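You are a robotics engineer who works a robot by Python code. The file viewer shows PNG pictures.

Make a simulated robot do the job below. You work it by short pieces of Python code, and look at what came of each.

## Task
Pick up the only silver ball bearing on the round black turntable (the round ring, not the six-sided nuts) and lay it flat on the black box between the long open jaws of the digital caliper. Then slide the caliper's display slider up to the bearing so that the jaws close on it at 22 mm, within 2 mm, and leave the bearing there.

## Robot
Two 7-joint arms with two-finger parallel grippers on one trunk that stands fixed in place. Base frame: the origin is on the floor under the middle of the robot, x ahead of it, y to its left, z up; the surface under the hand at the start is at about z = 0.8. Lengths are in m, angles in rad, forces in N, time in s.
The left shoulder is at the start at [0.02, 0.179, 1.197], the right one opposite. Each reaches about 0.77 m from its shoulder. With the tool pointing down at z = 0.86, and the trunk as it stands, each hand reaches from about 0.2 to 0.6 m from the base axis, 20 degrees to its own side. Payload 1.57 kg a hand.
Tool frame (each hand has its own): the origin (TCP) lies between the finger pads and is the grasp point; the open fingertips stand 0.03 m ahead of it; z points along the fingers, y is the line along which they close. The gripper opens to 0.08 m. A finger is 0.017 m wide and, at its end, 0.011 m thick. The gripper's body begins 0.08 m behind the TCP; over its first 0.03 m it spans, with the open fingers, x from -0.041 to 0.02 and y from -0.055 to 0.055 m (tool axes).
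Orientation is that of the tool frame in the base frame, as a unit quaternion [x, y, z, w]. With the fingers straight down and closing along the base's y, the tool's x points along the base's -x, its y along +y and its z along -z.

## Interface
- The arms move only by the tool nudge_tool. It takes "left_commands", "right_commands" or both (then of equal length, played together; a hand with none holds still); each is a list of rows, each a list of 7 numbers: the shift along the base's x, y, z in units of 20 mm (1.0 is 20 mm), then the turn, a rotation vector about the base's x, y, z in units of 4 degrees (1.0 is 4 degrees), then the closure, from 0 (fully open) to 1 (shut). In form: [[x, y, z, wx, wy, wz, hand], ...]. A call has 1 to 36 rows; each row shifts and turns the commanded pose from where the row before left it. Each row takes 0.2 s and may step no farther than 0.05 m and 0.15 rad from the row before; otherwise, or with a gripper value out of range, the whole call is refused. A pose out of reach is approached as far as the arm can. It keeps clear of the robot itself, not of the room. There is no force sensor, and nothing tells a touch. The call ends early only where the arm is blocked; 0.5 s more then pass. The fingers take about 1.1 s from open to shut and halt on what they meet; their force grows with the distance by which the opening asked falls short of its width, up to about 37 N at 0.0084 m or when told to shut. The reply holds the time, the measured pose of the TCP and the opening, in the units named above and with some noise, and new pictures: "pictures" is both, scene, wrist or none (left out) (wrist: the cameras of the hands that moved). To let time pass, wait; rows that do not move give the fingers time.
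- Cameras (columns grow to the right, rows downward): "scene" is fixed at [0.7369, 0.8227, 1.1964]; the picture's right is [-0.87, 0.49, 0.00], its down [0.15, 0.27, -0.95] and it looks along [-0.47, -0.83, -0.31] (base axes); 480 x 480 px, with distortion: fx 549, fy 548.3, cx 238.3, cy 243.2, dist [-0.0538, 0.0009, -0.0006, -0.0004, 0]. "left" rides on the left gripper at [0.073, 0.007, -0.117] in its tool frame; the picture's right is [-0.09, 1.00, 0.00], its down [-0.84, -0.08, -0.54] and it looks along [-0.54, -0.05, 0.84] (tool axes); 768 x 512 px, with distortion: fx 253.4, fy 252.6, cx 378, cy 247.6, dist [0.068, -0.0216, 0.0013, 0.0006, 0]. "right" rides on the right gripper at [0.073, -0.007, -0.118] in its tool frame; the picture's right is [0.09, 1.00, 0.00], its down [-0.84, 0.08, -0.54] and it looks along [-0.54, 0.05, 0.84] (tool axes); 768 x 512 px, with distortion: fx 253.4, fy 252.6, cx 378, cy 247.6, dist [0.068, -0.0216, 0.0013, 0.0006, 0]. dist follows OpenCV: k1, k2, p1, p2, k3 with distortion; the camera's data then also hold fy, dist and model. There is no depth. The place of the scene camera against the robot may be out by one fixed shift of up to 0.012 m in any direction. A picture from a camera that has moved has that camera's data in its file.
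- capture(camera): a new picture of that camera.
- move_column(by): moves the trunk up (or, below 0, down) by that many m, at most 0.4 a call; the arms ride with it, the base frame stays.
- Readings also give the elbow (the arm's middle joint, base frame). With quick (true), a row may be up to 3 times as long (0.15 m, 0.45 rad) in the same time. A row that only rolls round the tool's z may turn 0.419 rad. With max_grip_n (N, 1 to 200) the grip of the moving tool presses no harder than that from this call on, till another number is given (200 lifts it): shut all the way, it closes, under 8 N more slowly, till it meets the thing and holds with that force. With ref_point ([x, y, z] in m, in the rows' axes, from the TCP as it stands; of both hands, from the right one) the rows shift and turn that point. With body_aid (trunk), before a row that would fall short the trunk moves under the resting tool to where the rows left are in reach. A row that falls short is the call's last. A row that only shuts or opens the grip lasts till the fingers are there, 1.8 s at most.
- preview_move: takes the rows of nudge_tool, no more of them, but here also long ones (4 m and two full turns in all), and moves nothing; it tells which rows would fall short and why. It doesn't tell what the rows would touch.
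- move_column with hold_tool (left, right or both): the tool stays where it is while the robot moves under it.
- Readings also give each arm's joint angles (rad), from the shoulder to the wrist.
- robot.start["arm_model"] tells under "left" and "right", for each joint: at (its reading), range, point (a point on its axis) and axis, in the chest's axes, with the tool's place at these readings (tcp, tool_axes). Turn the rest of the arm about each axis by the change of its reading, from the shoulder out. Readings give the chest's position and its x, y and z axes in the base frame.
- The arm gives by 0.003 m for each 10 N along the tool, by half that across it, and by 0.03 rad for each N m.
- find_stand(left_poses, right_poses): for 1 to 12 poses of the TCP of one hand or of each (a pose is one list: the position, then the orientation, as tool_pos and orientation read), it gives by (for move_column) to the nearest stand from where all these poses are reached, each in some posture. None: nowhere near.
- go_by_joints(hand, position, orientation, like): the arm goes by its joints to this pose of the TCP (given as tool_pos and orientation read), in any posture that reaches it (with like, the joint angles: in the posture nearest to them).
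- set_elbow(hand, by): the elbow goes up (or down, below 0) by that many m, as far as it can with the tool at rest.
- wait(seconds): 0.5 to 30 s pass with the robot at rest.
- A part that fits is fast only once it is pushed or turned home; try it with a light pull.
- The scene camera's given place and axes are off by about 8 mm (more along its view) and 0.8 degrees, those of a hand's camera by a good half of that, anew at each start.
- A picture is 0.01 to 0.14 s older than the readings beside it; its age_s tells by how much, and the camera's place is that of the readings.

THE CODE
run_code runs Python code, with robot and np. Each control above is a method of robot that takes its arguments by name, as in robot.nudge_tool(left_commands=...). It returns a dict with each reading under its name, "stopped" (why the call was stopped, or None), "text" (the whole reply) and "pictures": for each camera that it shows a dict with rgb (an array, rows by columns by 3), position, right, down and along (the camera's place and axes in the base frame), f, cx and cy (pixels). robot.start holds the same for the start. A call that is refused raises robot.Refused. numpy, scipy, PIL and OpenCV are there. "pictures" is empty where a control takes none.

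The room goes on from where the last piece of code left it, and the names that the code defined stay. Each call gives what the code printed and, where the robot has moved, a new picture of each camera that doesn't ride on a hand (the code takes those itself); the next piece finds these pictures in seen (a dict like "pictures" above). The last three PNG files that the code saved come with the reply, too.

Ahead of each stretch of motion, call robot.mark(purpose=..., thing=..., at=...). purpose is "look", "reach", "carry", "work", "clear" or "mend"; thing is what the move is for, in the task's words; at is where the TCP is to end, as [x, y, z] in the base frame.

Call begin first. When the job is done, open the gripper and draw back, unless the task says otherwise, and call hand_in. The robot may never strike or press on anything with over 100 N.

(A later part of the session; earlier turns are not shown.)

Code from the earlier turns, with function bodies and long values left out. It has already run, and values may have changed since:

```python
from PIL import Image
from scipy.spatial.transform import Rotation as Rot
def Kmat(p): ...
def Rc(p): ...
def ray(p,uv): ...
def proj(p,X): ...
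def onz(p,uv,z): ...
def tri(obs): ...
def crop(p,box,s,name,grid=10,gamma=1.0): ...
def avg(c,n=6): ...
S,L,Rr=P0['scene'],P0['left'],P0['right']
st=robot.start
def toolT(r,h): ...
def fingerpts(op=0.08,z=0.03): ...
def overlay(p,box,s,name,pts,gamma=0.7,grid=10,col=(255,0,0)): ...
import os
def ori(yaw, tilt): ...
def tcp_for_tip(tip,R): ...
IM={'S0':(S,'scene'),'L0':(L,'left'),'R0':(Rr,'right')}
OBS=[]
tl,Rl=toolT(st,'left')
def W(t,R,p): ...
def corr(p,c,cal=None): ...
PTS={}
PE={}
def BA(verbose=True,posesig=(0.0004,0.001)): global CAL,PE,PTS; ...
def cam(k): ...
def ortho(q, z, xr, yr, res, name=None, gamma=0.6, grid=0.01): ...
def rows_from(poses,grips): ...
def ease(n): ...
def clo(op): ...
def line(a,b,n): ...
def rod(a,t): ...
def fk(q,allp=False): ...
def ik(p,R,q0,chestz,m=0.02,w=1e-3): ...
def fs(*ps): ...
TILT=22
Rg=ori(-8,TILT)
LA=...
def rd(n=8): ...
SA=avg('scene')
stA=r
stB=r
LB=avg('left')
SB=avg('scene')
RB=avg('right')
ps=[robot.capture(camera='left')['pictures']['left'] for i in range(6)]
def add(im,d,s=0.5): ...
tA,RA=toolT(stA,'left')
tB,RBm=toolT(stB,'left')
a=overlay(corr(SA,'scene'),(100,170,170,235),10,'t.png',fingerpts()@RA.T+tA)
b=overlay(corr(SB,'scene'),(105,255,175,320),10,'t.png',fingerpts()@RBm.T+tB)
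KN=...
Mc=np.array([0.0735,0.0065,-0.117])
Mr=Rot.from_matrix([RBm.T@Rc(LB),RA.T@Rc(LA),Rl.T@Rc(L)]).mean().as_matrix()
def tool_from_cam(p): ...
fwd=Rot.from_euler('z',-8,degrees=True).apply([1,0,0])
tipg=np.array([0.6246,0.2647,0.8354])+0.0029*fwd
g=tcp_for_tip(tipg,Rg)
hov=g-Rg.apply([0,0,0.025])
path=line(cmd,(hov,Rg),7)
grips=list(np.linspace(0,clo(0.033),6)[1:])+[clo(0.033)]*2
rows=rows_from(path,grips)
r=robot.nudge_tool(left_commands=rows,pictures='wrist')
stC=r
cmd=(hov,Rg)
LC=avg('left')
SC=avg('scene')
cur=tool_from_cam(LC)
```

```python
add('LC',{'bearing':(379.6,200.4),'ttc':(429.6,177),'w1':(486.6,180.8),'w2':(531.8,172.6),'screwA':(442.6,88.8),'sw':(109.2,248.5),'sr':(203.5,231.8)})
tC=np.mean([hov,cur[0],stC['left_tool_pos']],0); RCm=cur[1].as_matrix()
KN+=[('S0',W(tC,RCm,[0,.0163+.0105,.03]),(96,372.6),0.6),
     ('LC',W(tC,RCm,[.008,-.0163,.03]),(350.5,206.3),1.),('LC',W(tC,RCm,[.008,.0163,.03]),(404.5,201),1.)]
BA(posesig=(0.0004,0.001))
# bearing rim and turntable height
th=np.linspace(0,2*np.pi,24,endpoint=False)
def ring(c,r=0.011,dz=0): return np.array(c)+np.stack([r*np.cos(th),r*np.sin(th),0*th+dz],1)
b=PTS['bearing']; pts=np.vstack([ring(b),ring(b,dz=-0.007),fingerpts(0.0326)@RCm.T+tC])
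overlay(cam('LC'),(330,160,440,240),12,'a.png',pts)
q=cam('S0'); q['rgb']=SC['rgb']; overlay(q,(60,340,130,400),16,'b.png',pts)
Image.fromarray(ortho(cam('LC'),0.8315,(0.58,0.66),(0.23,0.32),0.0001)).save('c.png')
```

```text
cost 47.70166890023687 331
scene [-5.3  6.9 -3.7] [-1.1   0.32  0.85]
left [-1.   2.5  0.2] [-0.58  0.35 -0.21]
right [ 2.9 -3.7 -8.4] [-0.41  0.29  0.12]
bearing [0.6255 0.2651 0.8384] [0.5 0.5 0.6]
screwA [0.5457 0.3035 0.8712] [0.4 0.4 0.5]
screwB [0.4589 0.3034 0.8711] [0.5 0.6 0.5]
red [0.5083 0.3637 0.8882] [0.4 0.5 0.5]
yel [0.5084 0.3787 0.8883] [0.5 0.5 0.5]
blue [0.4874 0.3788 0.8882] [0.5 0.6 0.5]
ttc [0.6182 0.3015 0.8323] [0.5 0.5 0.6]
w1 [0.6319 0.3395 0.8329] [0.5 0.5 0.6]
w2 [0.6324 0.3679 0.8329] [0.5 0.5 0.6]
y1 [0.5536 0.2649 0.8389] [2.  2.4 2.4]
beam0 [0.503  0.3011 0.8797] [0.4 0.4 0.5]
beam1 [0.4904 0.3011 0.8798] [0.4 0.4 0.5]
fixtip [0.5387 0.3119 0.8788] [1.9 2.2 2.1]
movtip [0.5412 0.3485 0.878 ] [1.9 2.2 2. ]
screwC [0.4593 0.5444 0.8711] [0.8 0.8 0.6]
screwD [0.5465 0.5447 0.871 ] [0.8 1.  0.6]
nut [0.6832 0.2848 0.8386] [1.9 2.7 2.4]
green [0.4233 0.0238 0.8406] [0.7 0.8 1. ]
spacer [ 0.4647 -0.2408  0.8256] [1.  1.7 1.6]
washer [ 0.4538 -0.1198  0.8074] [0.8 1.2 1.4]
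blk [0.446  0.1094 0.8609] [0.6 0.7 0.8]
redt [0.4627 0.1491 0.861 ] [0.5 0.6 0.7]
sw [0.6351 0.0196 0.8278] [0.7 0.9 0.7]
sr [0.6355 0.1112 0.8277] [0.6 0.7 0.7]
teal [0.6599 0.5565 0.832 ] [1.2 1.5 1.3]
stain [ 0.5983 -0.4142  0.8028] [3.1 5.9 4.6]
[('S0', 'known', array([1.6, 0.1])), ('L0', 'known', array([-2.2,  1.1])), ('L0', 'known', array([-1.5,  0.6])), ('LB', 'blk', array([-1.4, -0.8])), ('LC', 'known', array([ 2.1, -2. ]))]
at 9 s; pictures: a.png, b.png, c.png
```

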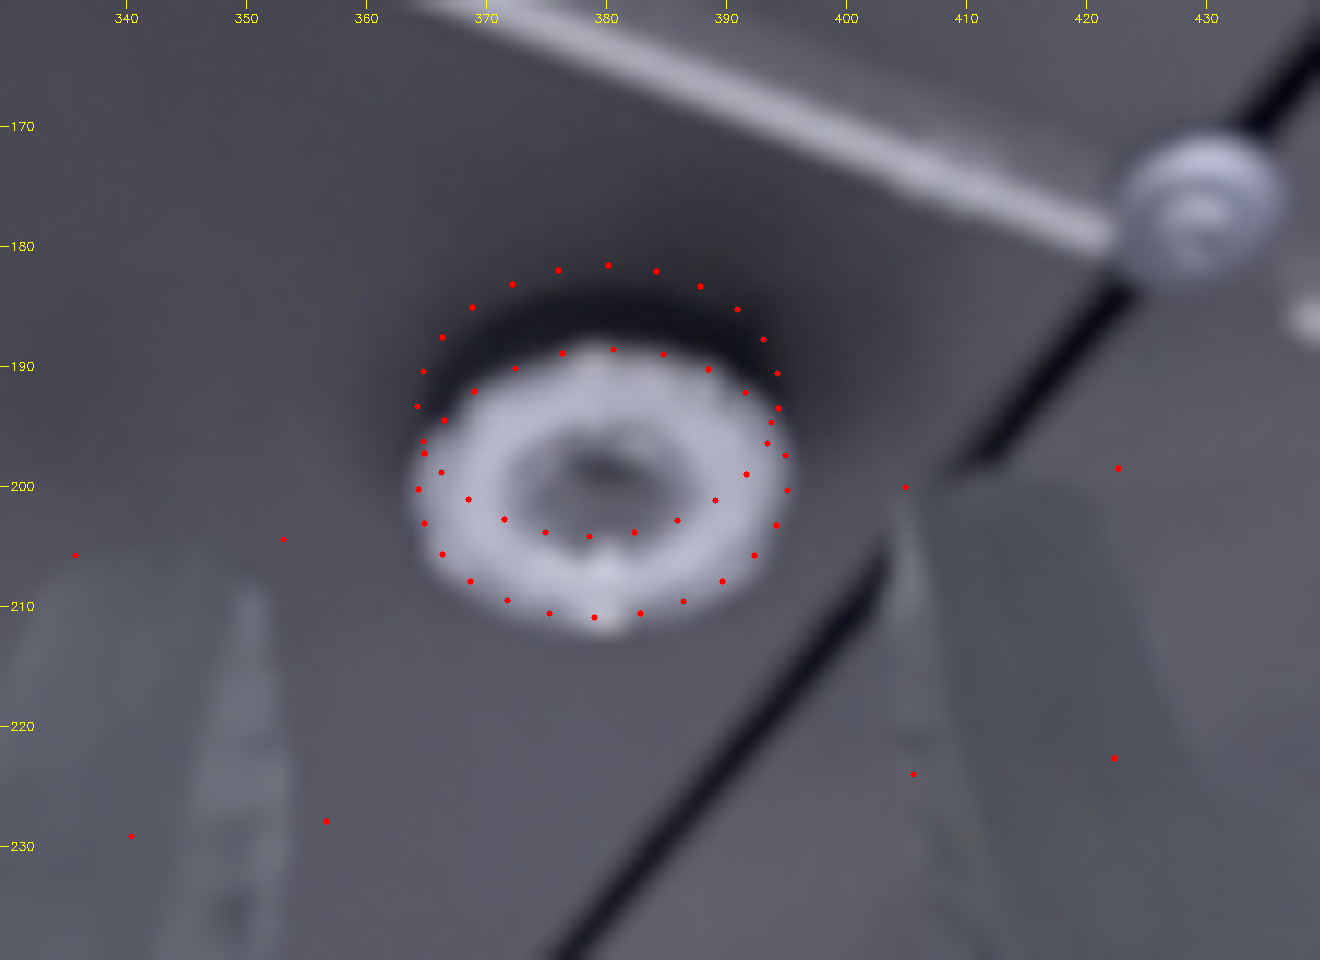

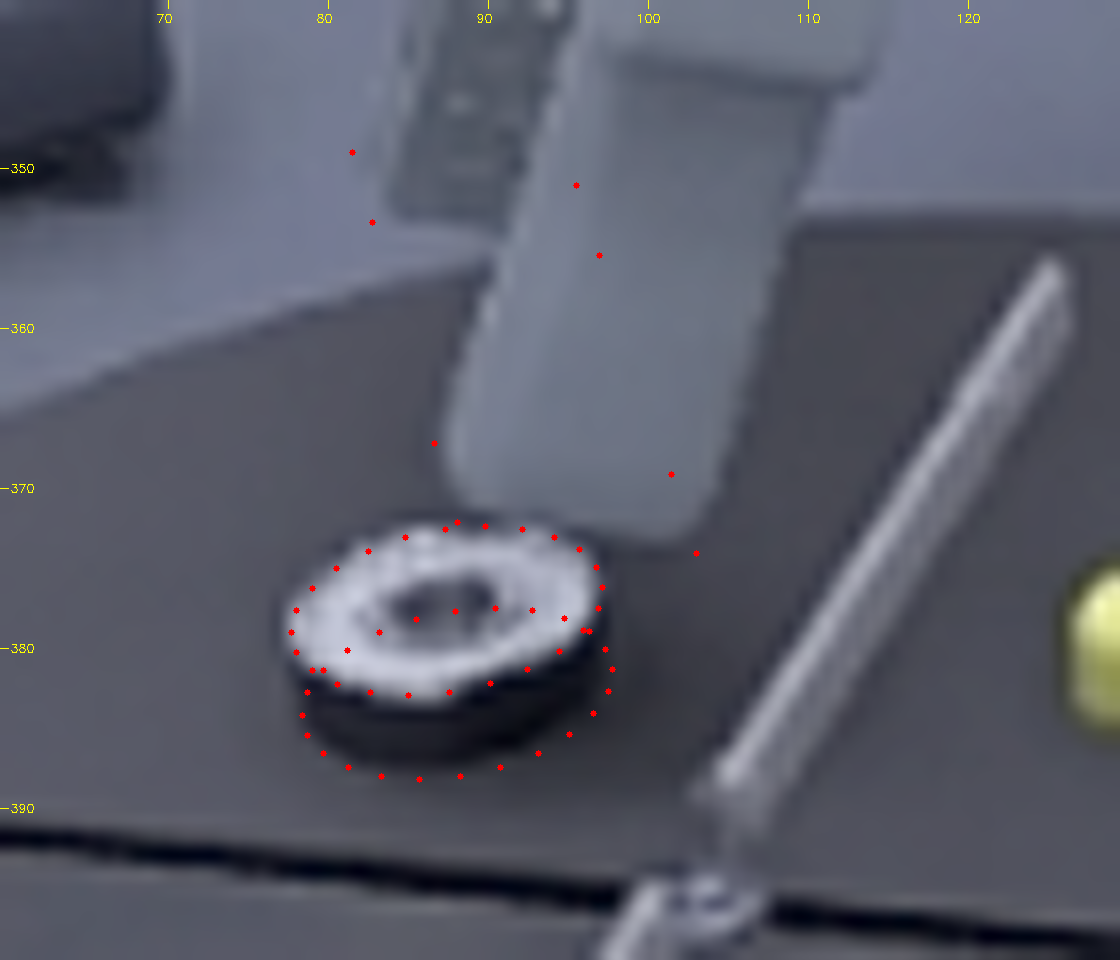

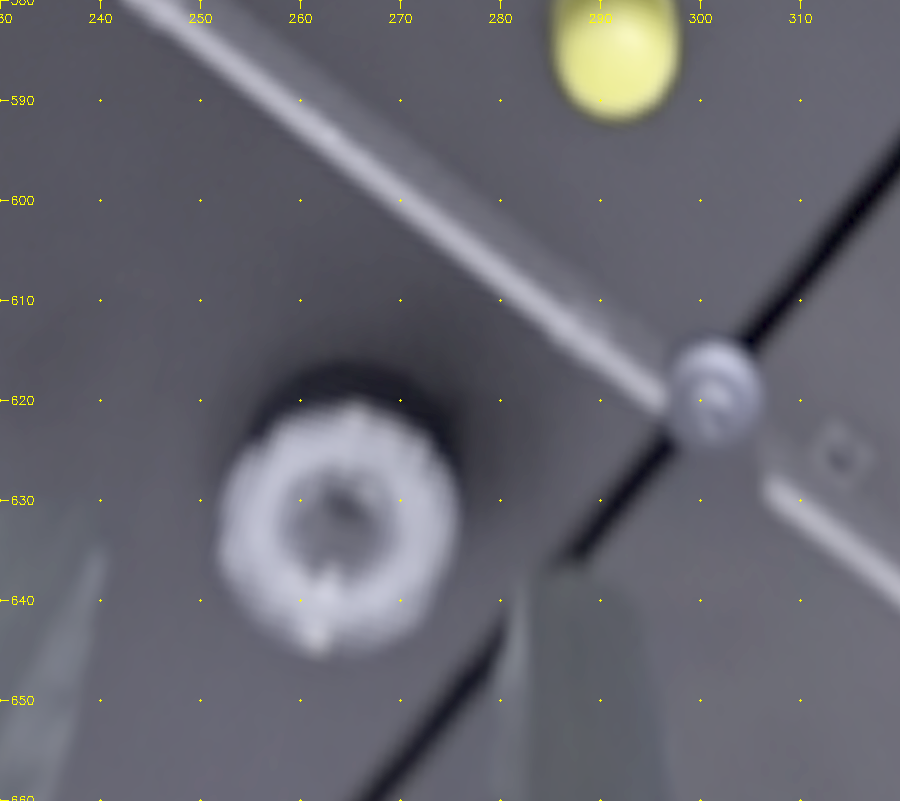

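```python
tipg=np.array([0.626,0.2657,0.8356])+0.0029*fwd
g=tcp_for_tip(tipg,Rg)
rows=rows_from(line(cmd,(g,Rg),5),[clo(0.033)]*5)
robot.mark(purpose='reach',thing='silver ball bearing',at=[float(x) for x in g])
r=robot.nudge_tool(left_commands=rows); print(r['text']); stD=r; cmd=(g,Rg)
LD=avg('left'); IM['LD']=(LD,'left'); SD=avg('scene'); RD=avg('right')
cur=tool_from_cam(LD); print(g,cur[0],np.degrees((cur[1]*Rg.inv()).as_rotvec()))
tD=np.mean([g,cur[0],stD['left_tool_pos']],0); RDm=cur[1].as_matrix()
pts=np.vstack([ring(b),fingerpts(0.0326)@RDm.T+tD])
overlay(cam('LD'),(320,160,440,260),10,'a.png',pts)
q=cam('S0'); q['rgb']=SD['rgb']; overlay(q,(60,350,130,410),16,'b.png',pts)
crop(RD,(490,240,580,320),12,'c.png',gamma=0.7)
```

```text
clock: 9.8
left_tool_pos: [0.6176, 0.2671, 0.8632]
left_orientation: [0.068, 0.979, -0.011, 0.189]
left_opening: 0.0327
left_joint angles: [1.424, 0.604, -1.389, 0.883, 1.36, -1.19, 0.141]
left_elbow: [0.2741, 0.3219, 1.0622]
right_tool_pos: [0.4623, 0.0103, 1.0336]
right_orientation: [0.0, 1.0, 0.0, -0.001]
right_opening: 0.0801
right_joint angles: [1.754, 0.141, -1.318, 1.136, -1.518, 1.899, -2.115]
right_elbow: [0.305, -0.1931, 1.1567]
left joints allow a turn about the tool's z of: [3.142, -2.793]
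trunk travel left (down, up): [-0.15, 0.42]
chest position: [0.0002, 0.001, 1.0937]
chest axes: [[1.0, 0.0, 0.0], [0.0, 1.0, 0.0], [0.0, 0.0, 1.0]]
[0.61774295 0.26686045 0.86341552] [0.61815939 0.26718653 0.86334762] [ 0.10872632 -0.01871959  0.13219422]
at 10 s; pictures: scene, a.png, b.png, c.png
```

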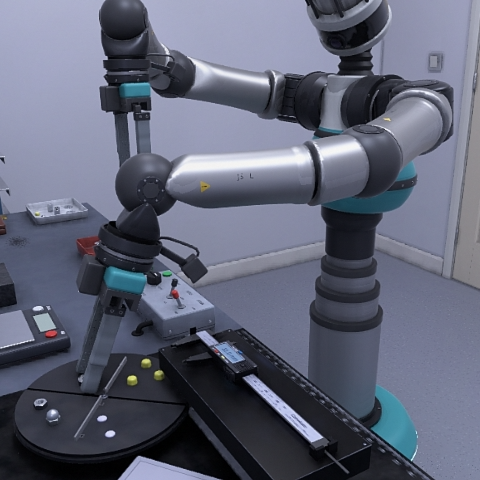

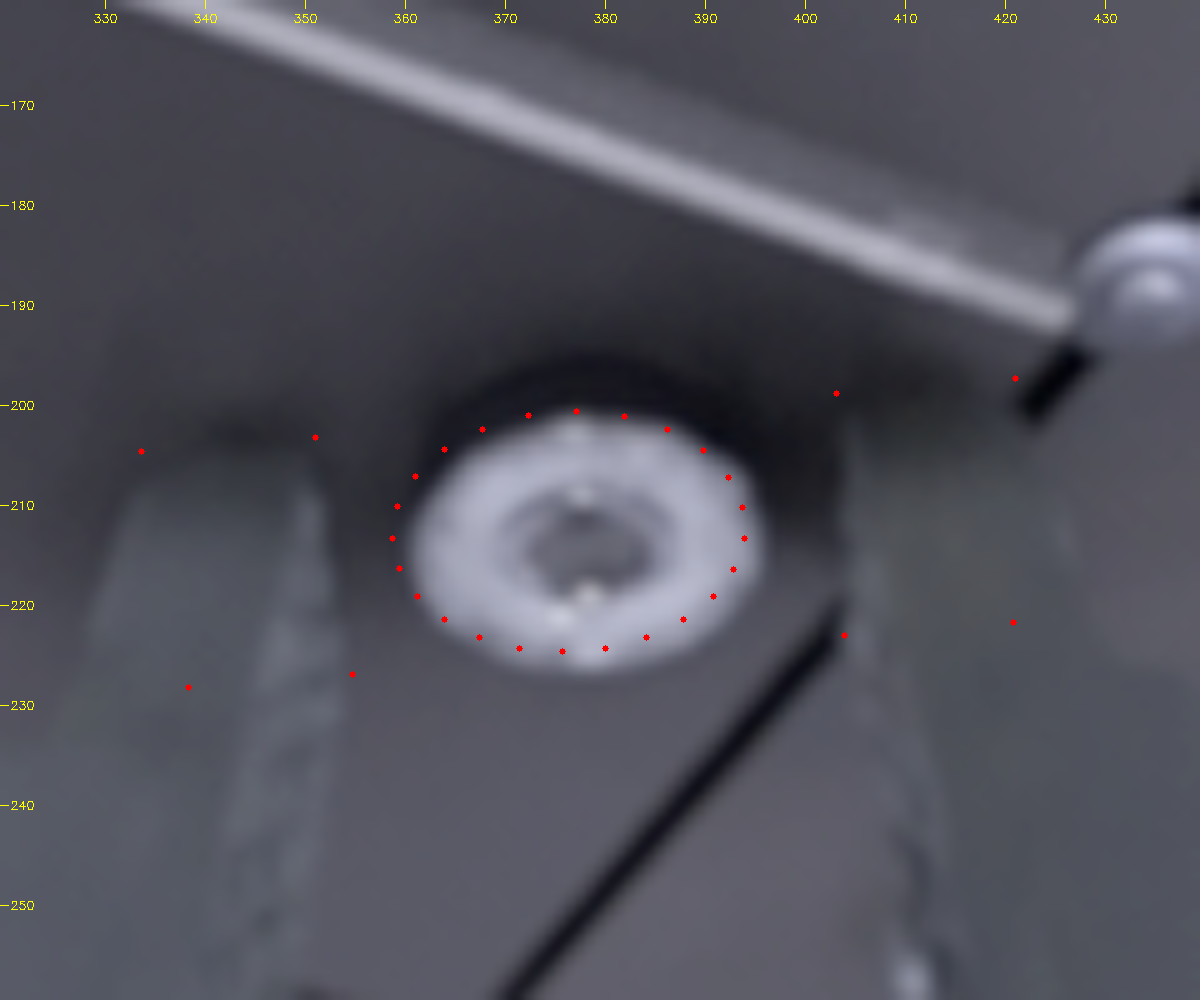

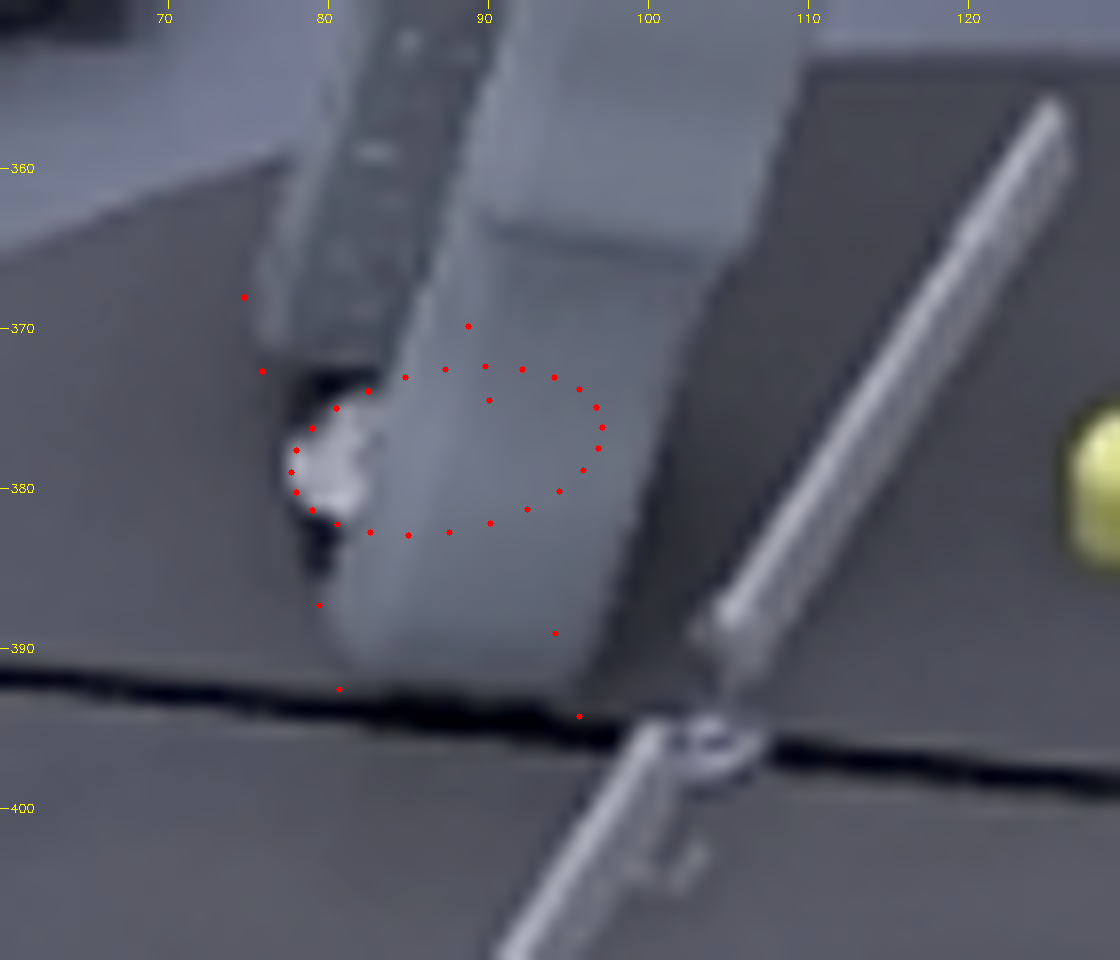

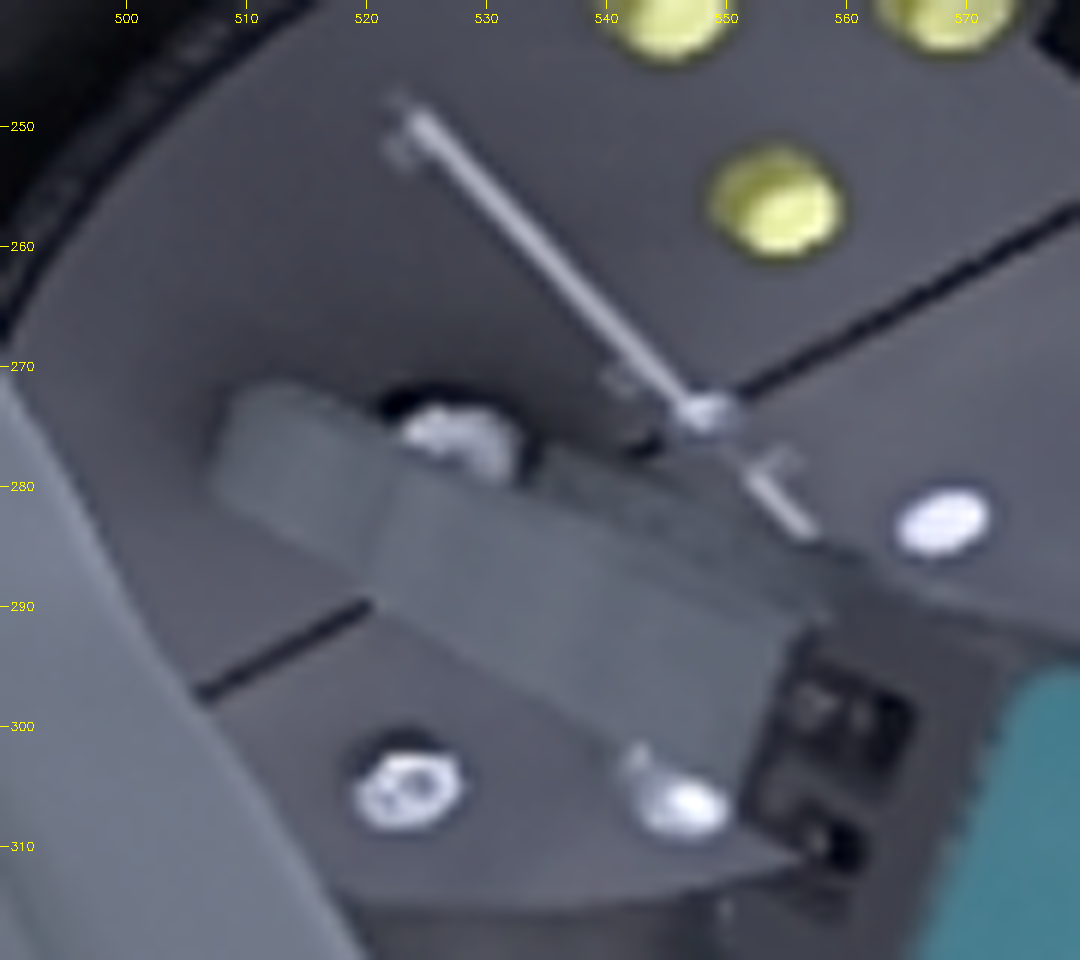

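```python
r=robot.nudge_tool(left_commands=[[0,0,0,0,0,0,1.0]],max_grip_n=18); print(r['text']); stE=r
LE=avg('left'); SE=avg('scene')
crop(LE,(320,160,440,260),10,'a.png',gamma=0.7)
crop(SE,(60,350,130,410),16,'b.png',gamma=0.7)
```

```text
clock: 10.9
left_tool_pos: [0.6173, 0.267, 0.8631]
left_orientation: [0.068, 0.979, -0.011, 0.19]
left_opening: 0.0209
left_joint angles: [1.422, 0.606, -1.389, 0.888, 1.36, -1.19, 0.143]
left_elbow: [0.2749, 0.3216, 1.0662]
right_tool_pos: [0.4623, 0.0102, 1.0335]
right_orientation: [0.0, 1.0, 0.0, -0.001]
right_opening: 0.0801
right_joint angles: [1.754, 0.141, -1.318, 1.136, -1.518, 1.899, -2.115]
right_elbow: [0.305, -0.1931, 1.1567]
left joints allow a turn about the tool's z of: [3.142, -2.793]
trunk travel left (down, up): [-0.15, 0.42]
chest position: [0.0002, 0.001, 1.0937]
chest axes: [[1.0, 0.0, 0.0], [0.0, 1.0, 0.0], [0.0, 0.0, 1.0]]
at 11 s; pictures: scene, a.png, b.png
```

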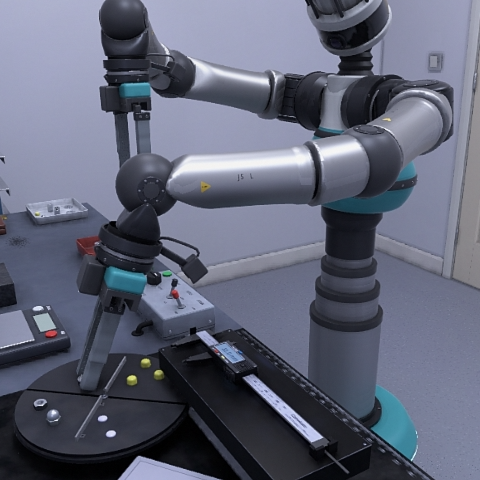

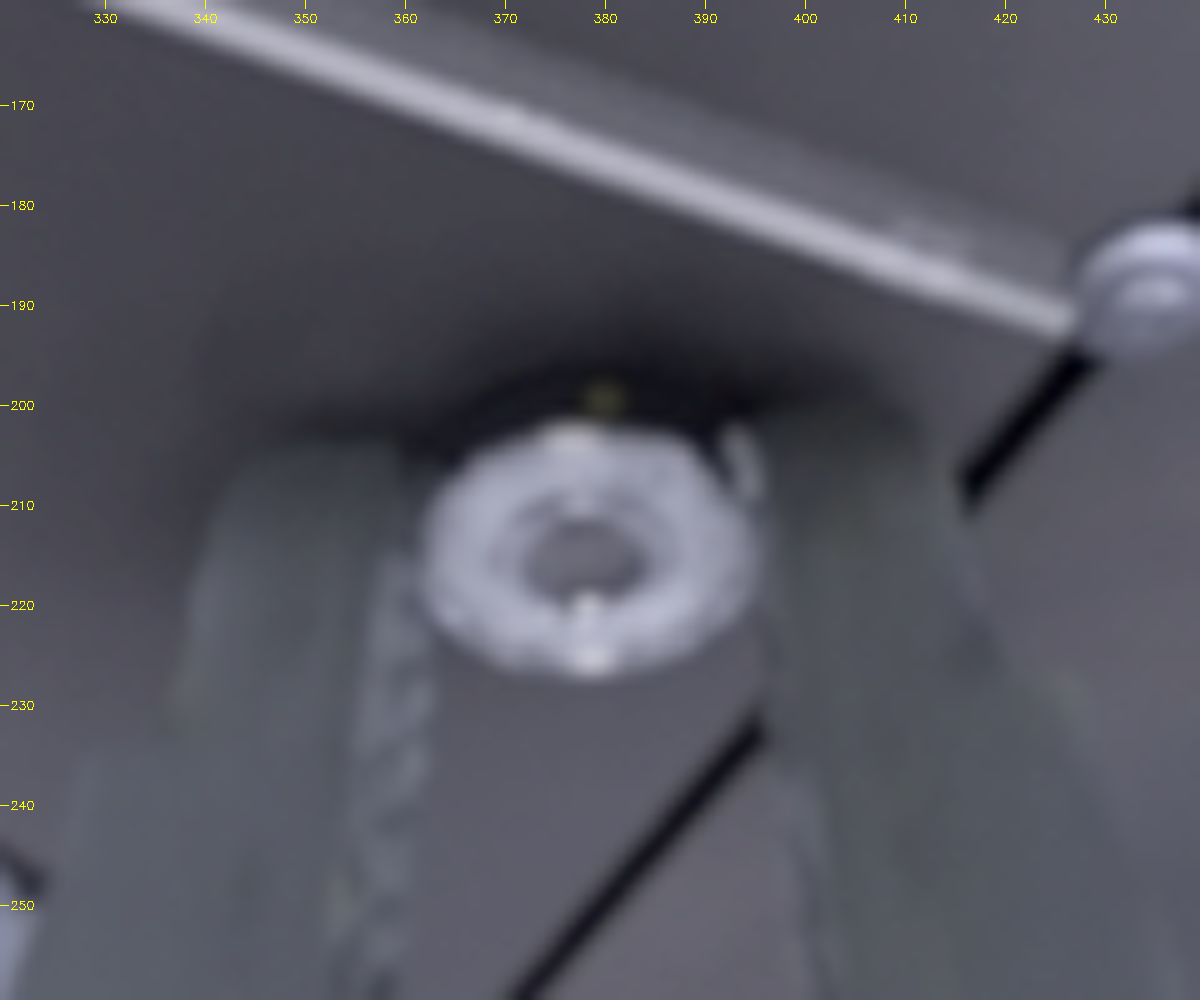

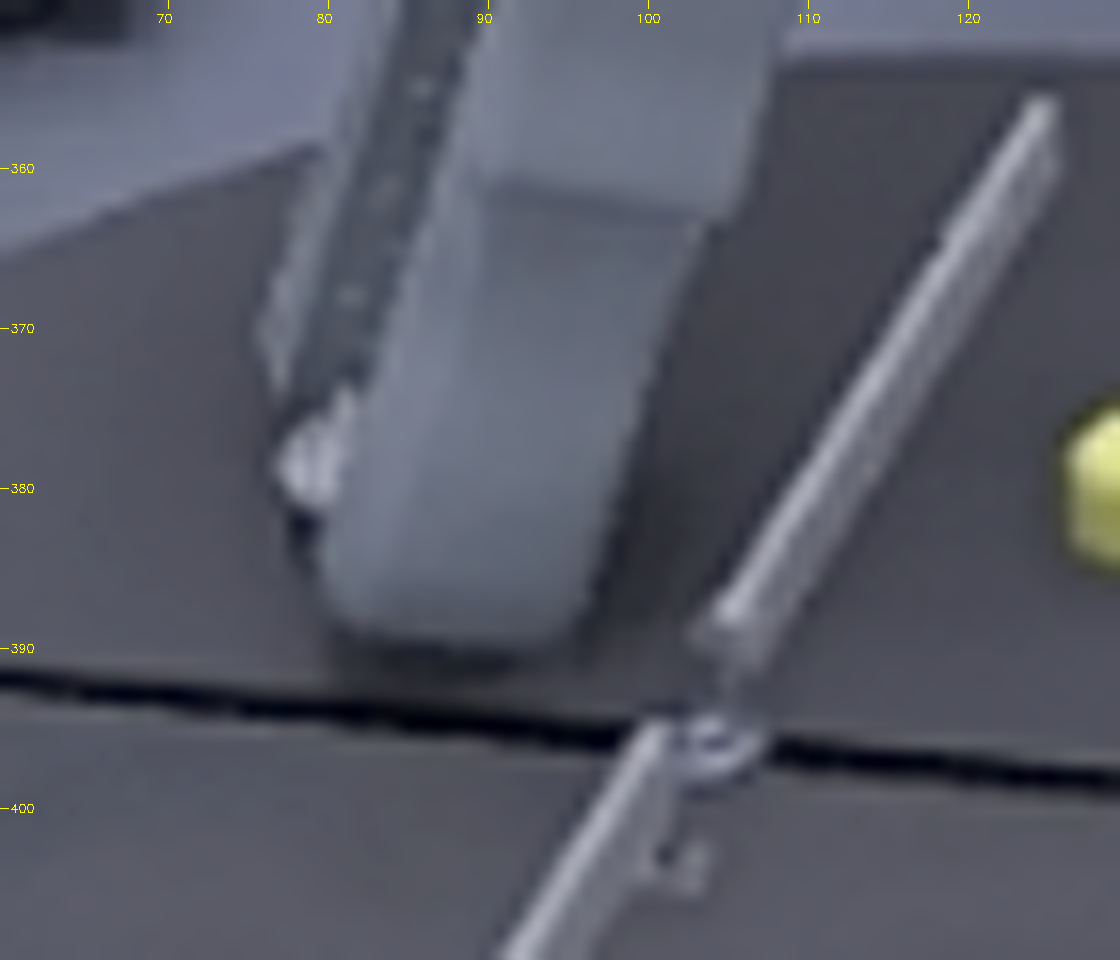

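```python
bE=onz(corr(LE,'left'),(378.2,215.0),0.8384); print(bE)
bt=Rg.inv().apply(np.array([0.6260,0.2655,0.8384])-g); print('bearing top in tool',bt)
Rp=ori(90,TILT)
def smooth(t): t=np.clip(t,0,1); return t*t*(3-2*t)
b0=g+Rg.apply(bt); b1=np.array([0.5297,0.3305,0.900])
n=17; path=[]
for i in range(n+1):
    t=i/n
    sxy=smooth((t-0.14)/0.86); 
    # yaw with short ramps
    u=np.clip((t-0.08)/0.92,0,1); a=0.2
    sy=(u*u/(2*a) if u<a else (u-a/2 if u<1-a else 1-a-(1-u)**2/(2*a)))/(1-a)
    z=b0[2]+(0.915-b0[2])*smooth(t/0.45)+(b1[2]-0.915)*smooth((t-0.7)/0.3)
    R=ori(-8+98*sy,TILT); pb=b0+(b1-b0)*sxy; pb[2]=z
    path.append((pb-R.apply(bt),R))
    print(np.round(pb,3),round(-8+98*sy,1))
rows=rows_from(path,[1.0]*n)
print(np.abs(np.array(rows)).max(0))
pl=path[-1][0]-[0,0,0.0225]
pv=robot.preview_move(left_commands=rows+rows_from([path[-1],(pl,Rp)],[1.0]))['text']; print(pv)
```

```text
[0.62690934 0.26572267 0.8384    ]
bearing top in tool [ 0.00161413 -0.00019805  0.02632795]
[0.626 0.266 0.838] -8.0
[0.626 0.266 0.842] -8.0
[0.626 0.266 0.851] -7.5
[0.625 0.266 0.865] -4.6
[0.623 0.268 0.879] 0.7
[0.618 0.271 0.894] 8.3
[0.611 0.275 0.906] 16.1
[0.603 0.281 0.913] 23.9
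[0.594 0.287 0.915] 31.8
[0.585 0.293 0.915] 39.6
[0.575 0.3   0.915] 47.4
[0.565 0.307 0.915] 55.3
[0.556 0.313 0.915] 63.1
[0.547 0.319 0.913] 70.9
[0.54  0.323 0.909] 78.7
[0.535 0.327 0.905] 85.0
[0.531 0.33  0.902] 88.7
[0.53 0.33 0.9 ] 90.0
[4.54555877e-01 2.92081849e-01 7.41281285e-01 7.95281063e-16
 9.94697678e-16 1.95812020e+00 1.00000000e+00]
every row is in reach
at 11 s; pictures: scene
```

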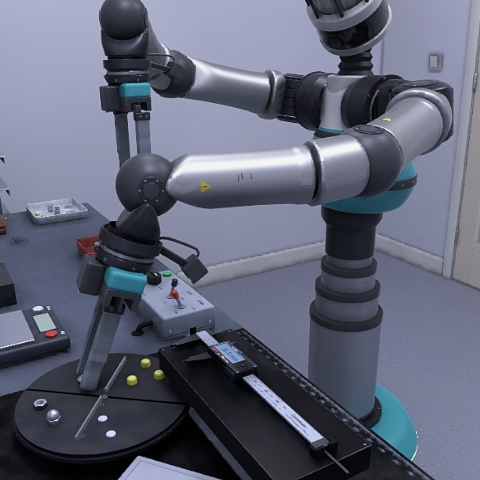

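```python
robot.mark(purpose='carry',thing='silver ball bearing',at=[float(x) for x in pl])
r=robot.nudge_tool(left_commands=rows); print(r['text']); stF=r; cmd=path[-1]
LF=avg('left'); IM['LF']=(LF,'left'); SF=avg('scene'); RF=avg('right')
cur=tool_from_cam(LF); print(cmd[0],cur[0],np.degrees((cur[1]*Rp.inv()).as_rotvec()))
Image.fromarray(LF['rgb']).resize((1536,1024),Image.LANCZOS).save('a.png')
crop(LF,(310,120,490,260),8,'b.png',gamma=0.7)
crop(SF,(150,290,260,390),11,'c.png',gamma=0.6)
```

```text
clock: 14.6
left_tool_pos: [0.5309, 0.3222, 0.9242]
left_orientation: [0.695, -0.694, -0.135, -0.134]
left_opening: 0.0212
left_joint angles: [1.55, 0.62, -1.452, 1.04, 1.143, -1.803, 1.932]
left_elbow: [0.2746, 0.323, 1.097]
right_tool_pos: [0.4622, 0.0104, 1.0332]
right_orientation: [0.0, 1.0, 0.0, -0.001]
right_opening: 0.0801
right_joint angles: [1.74, 0.147, -1.319, 1.152, -1.525, 1.89, -2.108]
right_elbow: [0.3066, -0.1957, 1.158]
left joints allow a turn about the tool's z of: [4.887, -1.047]
trunk travel left (down, up): [-0.15, 0.42]
chest position: [0.0004, -0.0013, 1.1016]
chest axes: [[1.0, 0.0, -0.0001], [0.0, 1.0, -0.0001], [0.0001, 0.0001, 1.0]]
[0.52950195 0.32213397 0.92501552] [0.52918181 0.3209572  0.92590849] [-0.0227555   0.0010364   0.11090286]
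at 15 s; pictures: scene, a.png, b.png, c.png
```

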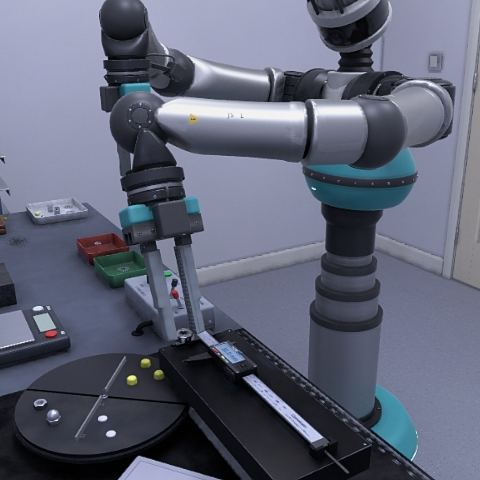

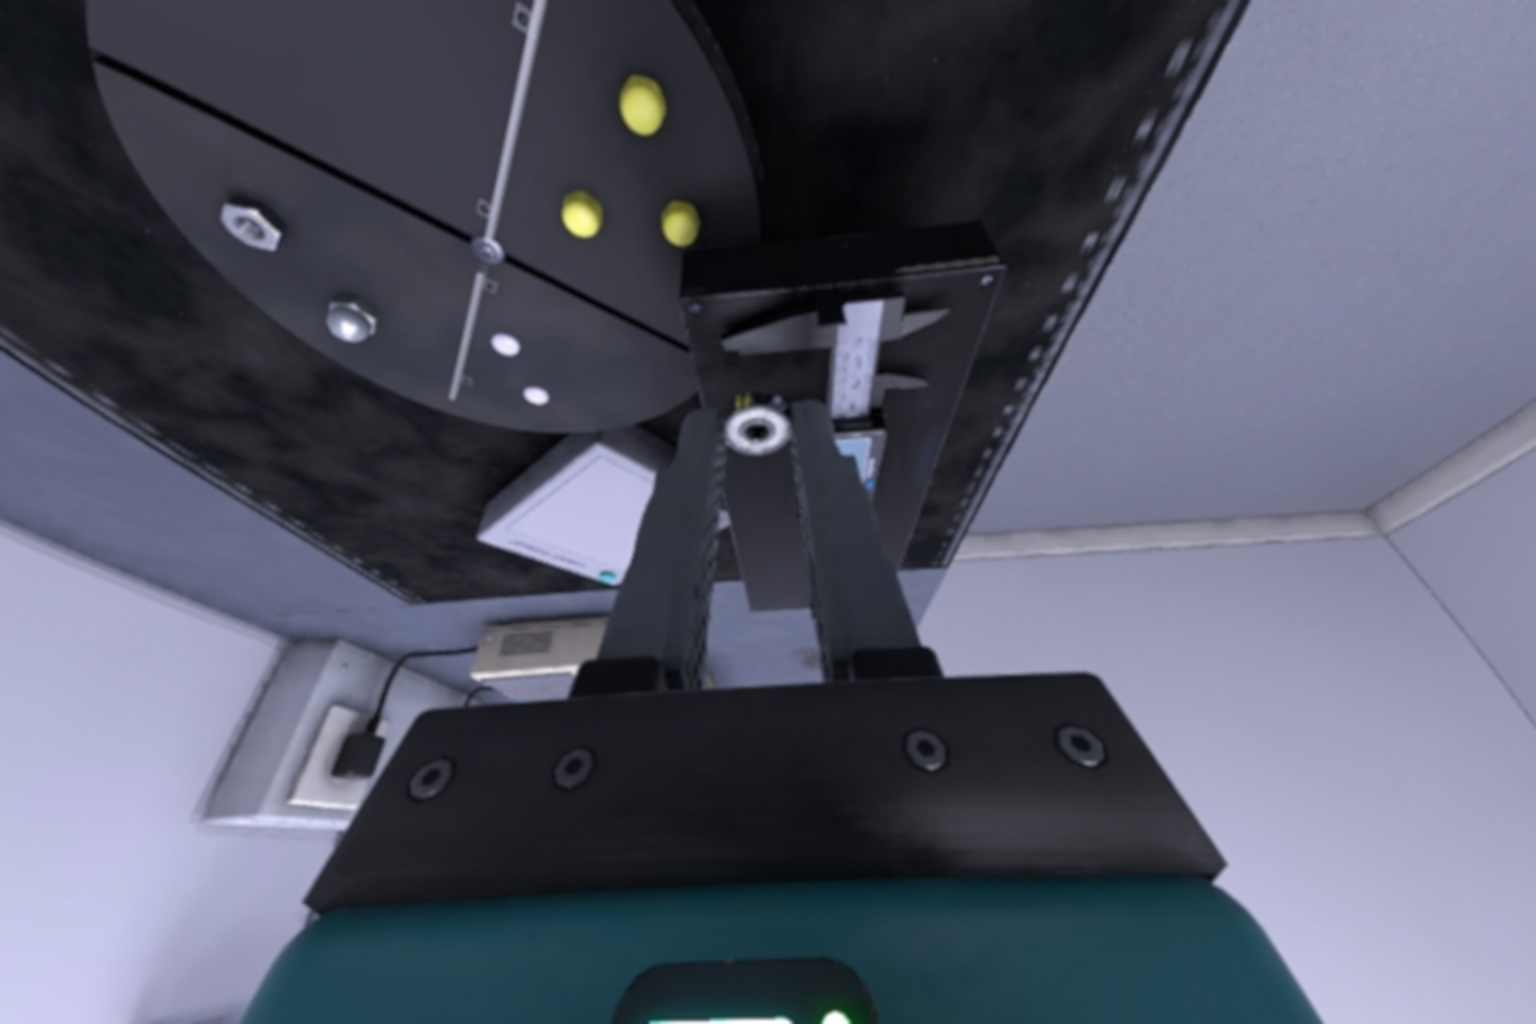

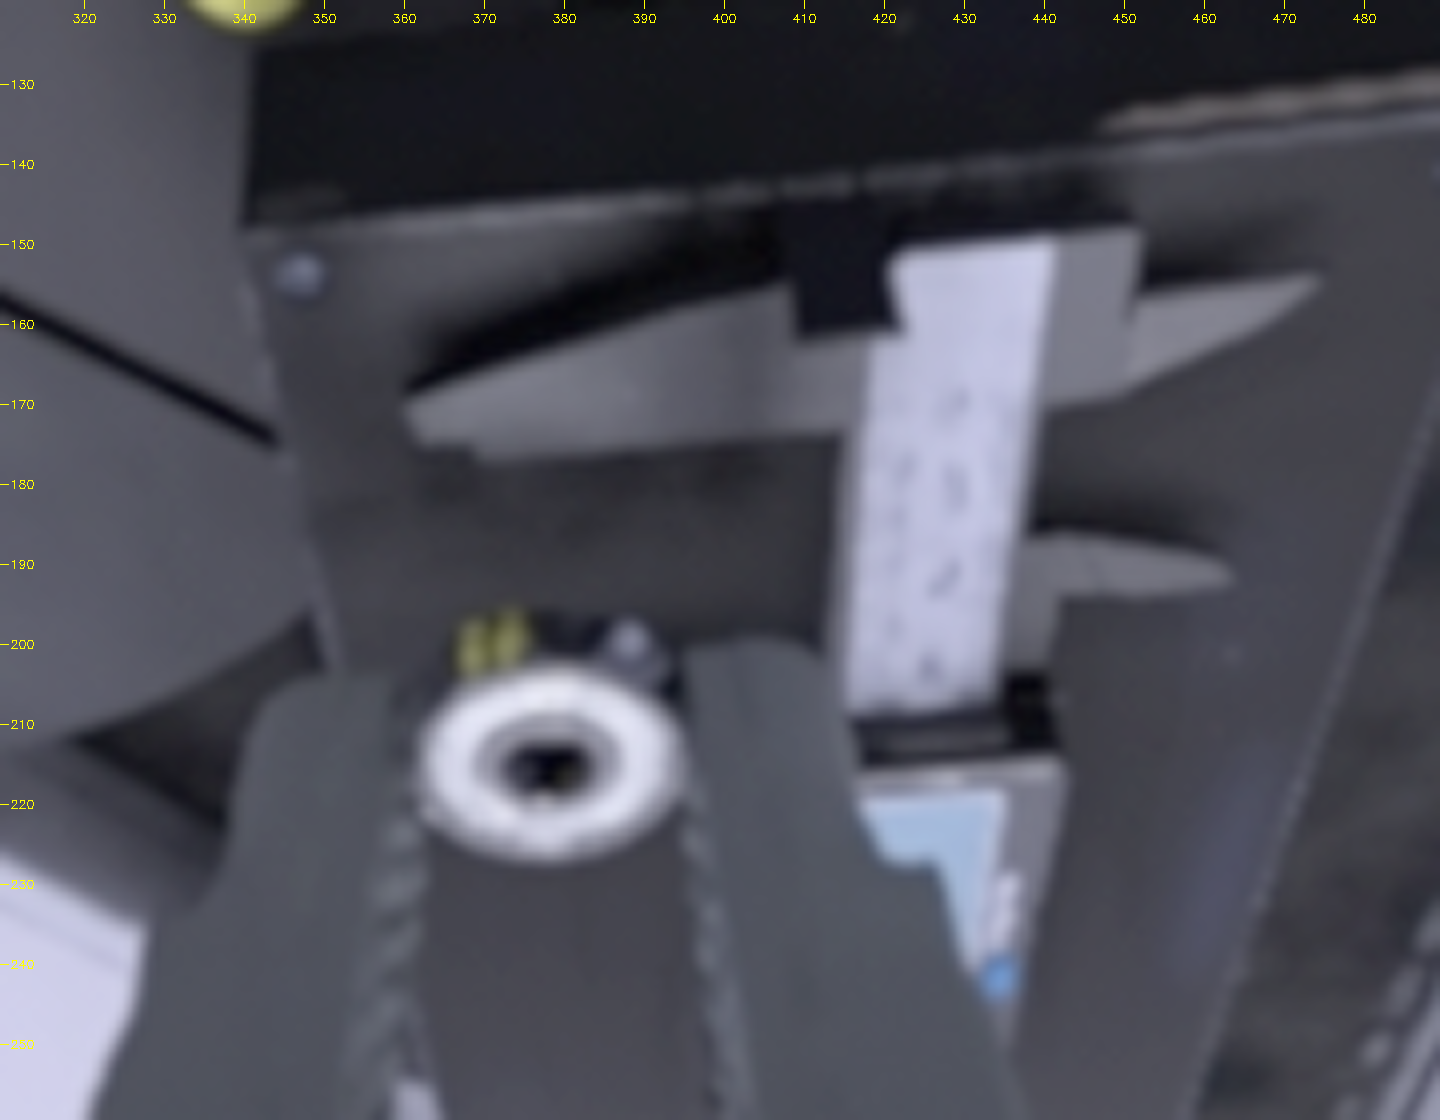

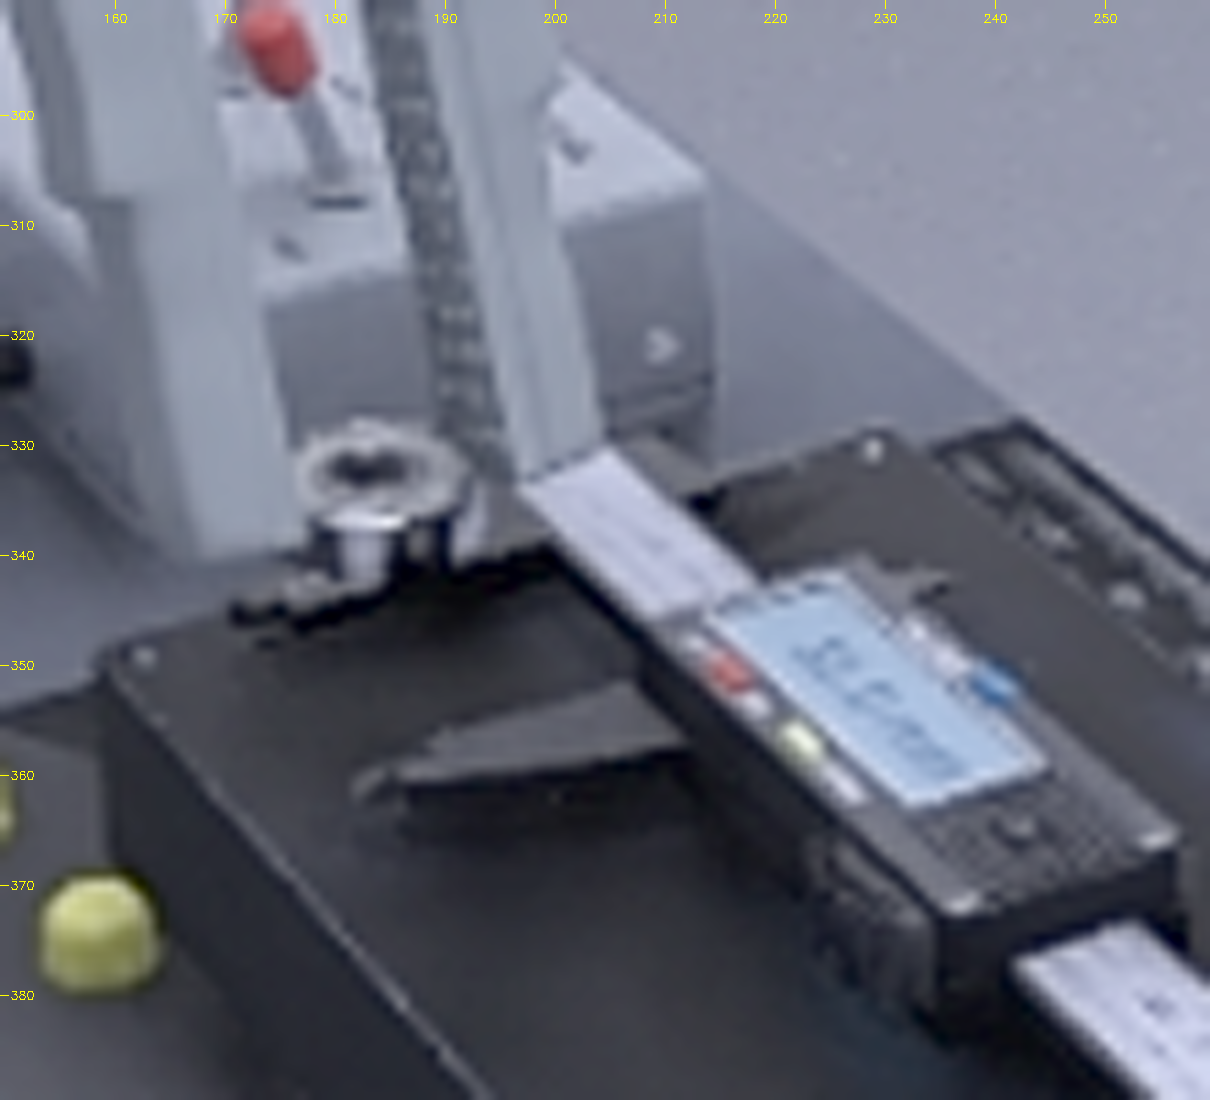

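```python
add('LF',{'screwA':(347,153.6),'screwB':(493.2,139.7),'beam1':(441.3,149.6),'blue':(434.3,241.5),'held':(378.3,215.3),'jawroot':(414.3,173.8),'ttc':(243.6,125)})
add('LB',{'jawroot':(422.3,45.8)}); add('S0',{'held':(184.2,332.8)})
add('LF',{'boxc':(340,148.3)},0.8); add('LC',{'boxc':(432,103.5)},0.8); add('LA',{'boxc':(393.5,66.2)},0.8);add('S0',{'boxc':(158,349.6)},0.8)
import io,contextlib
BA(verbose=False,posesig=(0.0007,0.001))
for k in ['screwA','screwB','boxc','beam0','beam1','jawroot','held','red','blue','bearing','w1']: print(k,np.round(PTS[k],4))
print('held by kinematics',cmd[0]+Rp.apply(bt))
Image.fromarray(np.vstack([ortho(cam(k),PTS['jawroot'][2],(0.485,0.555),(0.29,0.42),0.000125) for k in ['LB','LF']])).save('a.png')
crop(RF,(580,190,730,280),9,'b.png',gamma=0.6)
Image.fromarray(ortho(cam('LC'),PTS['jawroot'][2],(0.515,0.555),(0.29,0.37),0.00007)).save('c.png')
```

```text
cost 48.98452453685872 369
scene [-5.1  6.7 -3.7] [-1.11  0.32  0.81]
left [-1.   2.6  0.2] [-0.53  0.35 -0.2 ]
right [ 2.9 -3.5 -8.3] [-0.37  0.32  0.12]
[('S0', 'known', array([1.5, 0.1])), ('L0', 'known', array([-2.2,  1.2])), ('L0', 'known', array([-1.5,  0.7])), ('LB', 'blk', array([-1.3, -0.7])), ('LC', 'known', array([ 2.1, -1.9])), ('LF', 'boxc', array([-1.2,  0.1]))]
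screwA [0.5455 0.3038 0.8713]
screwB [0.4586 0.3038 0.8713]
boxc [0.5497 0.3    0.871 ]
beam0 [0.5029 0.3014 0.8798]
beam1 [0.4903 0.3013 0.8798]
jawroot [0.5048 0.3162 0.8798]
held [0.5293 0.3297 0.9   ]
red [0.5081 0.3639 0.8884]
blue [0.4873 0.3791 0.8884]
bearing [0.6253 0.2653 0.8384]
w1 [0.6316 0.3398 0.833 ]
held by kinematics [0.5297 0.3305 0.9   ]
at 15 s; pictures: a.png, b.png, c.png
```

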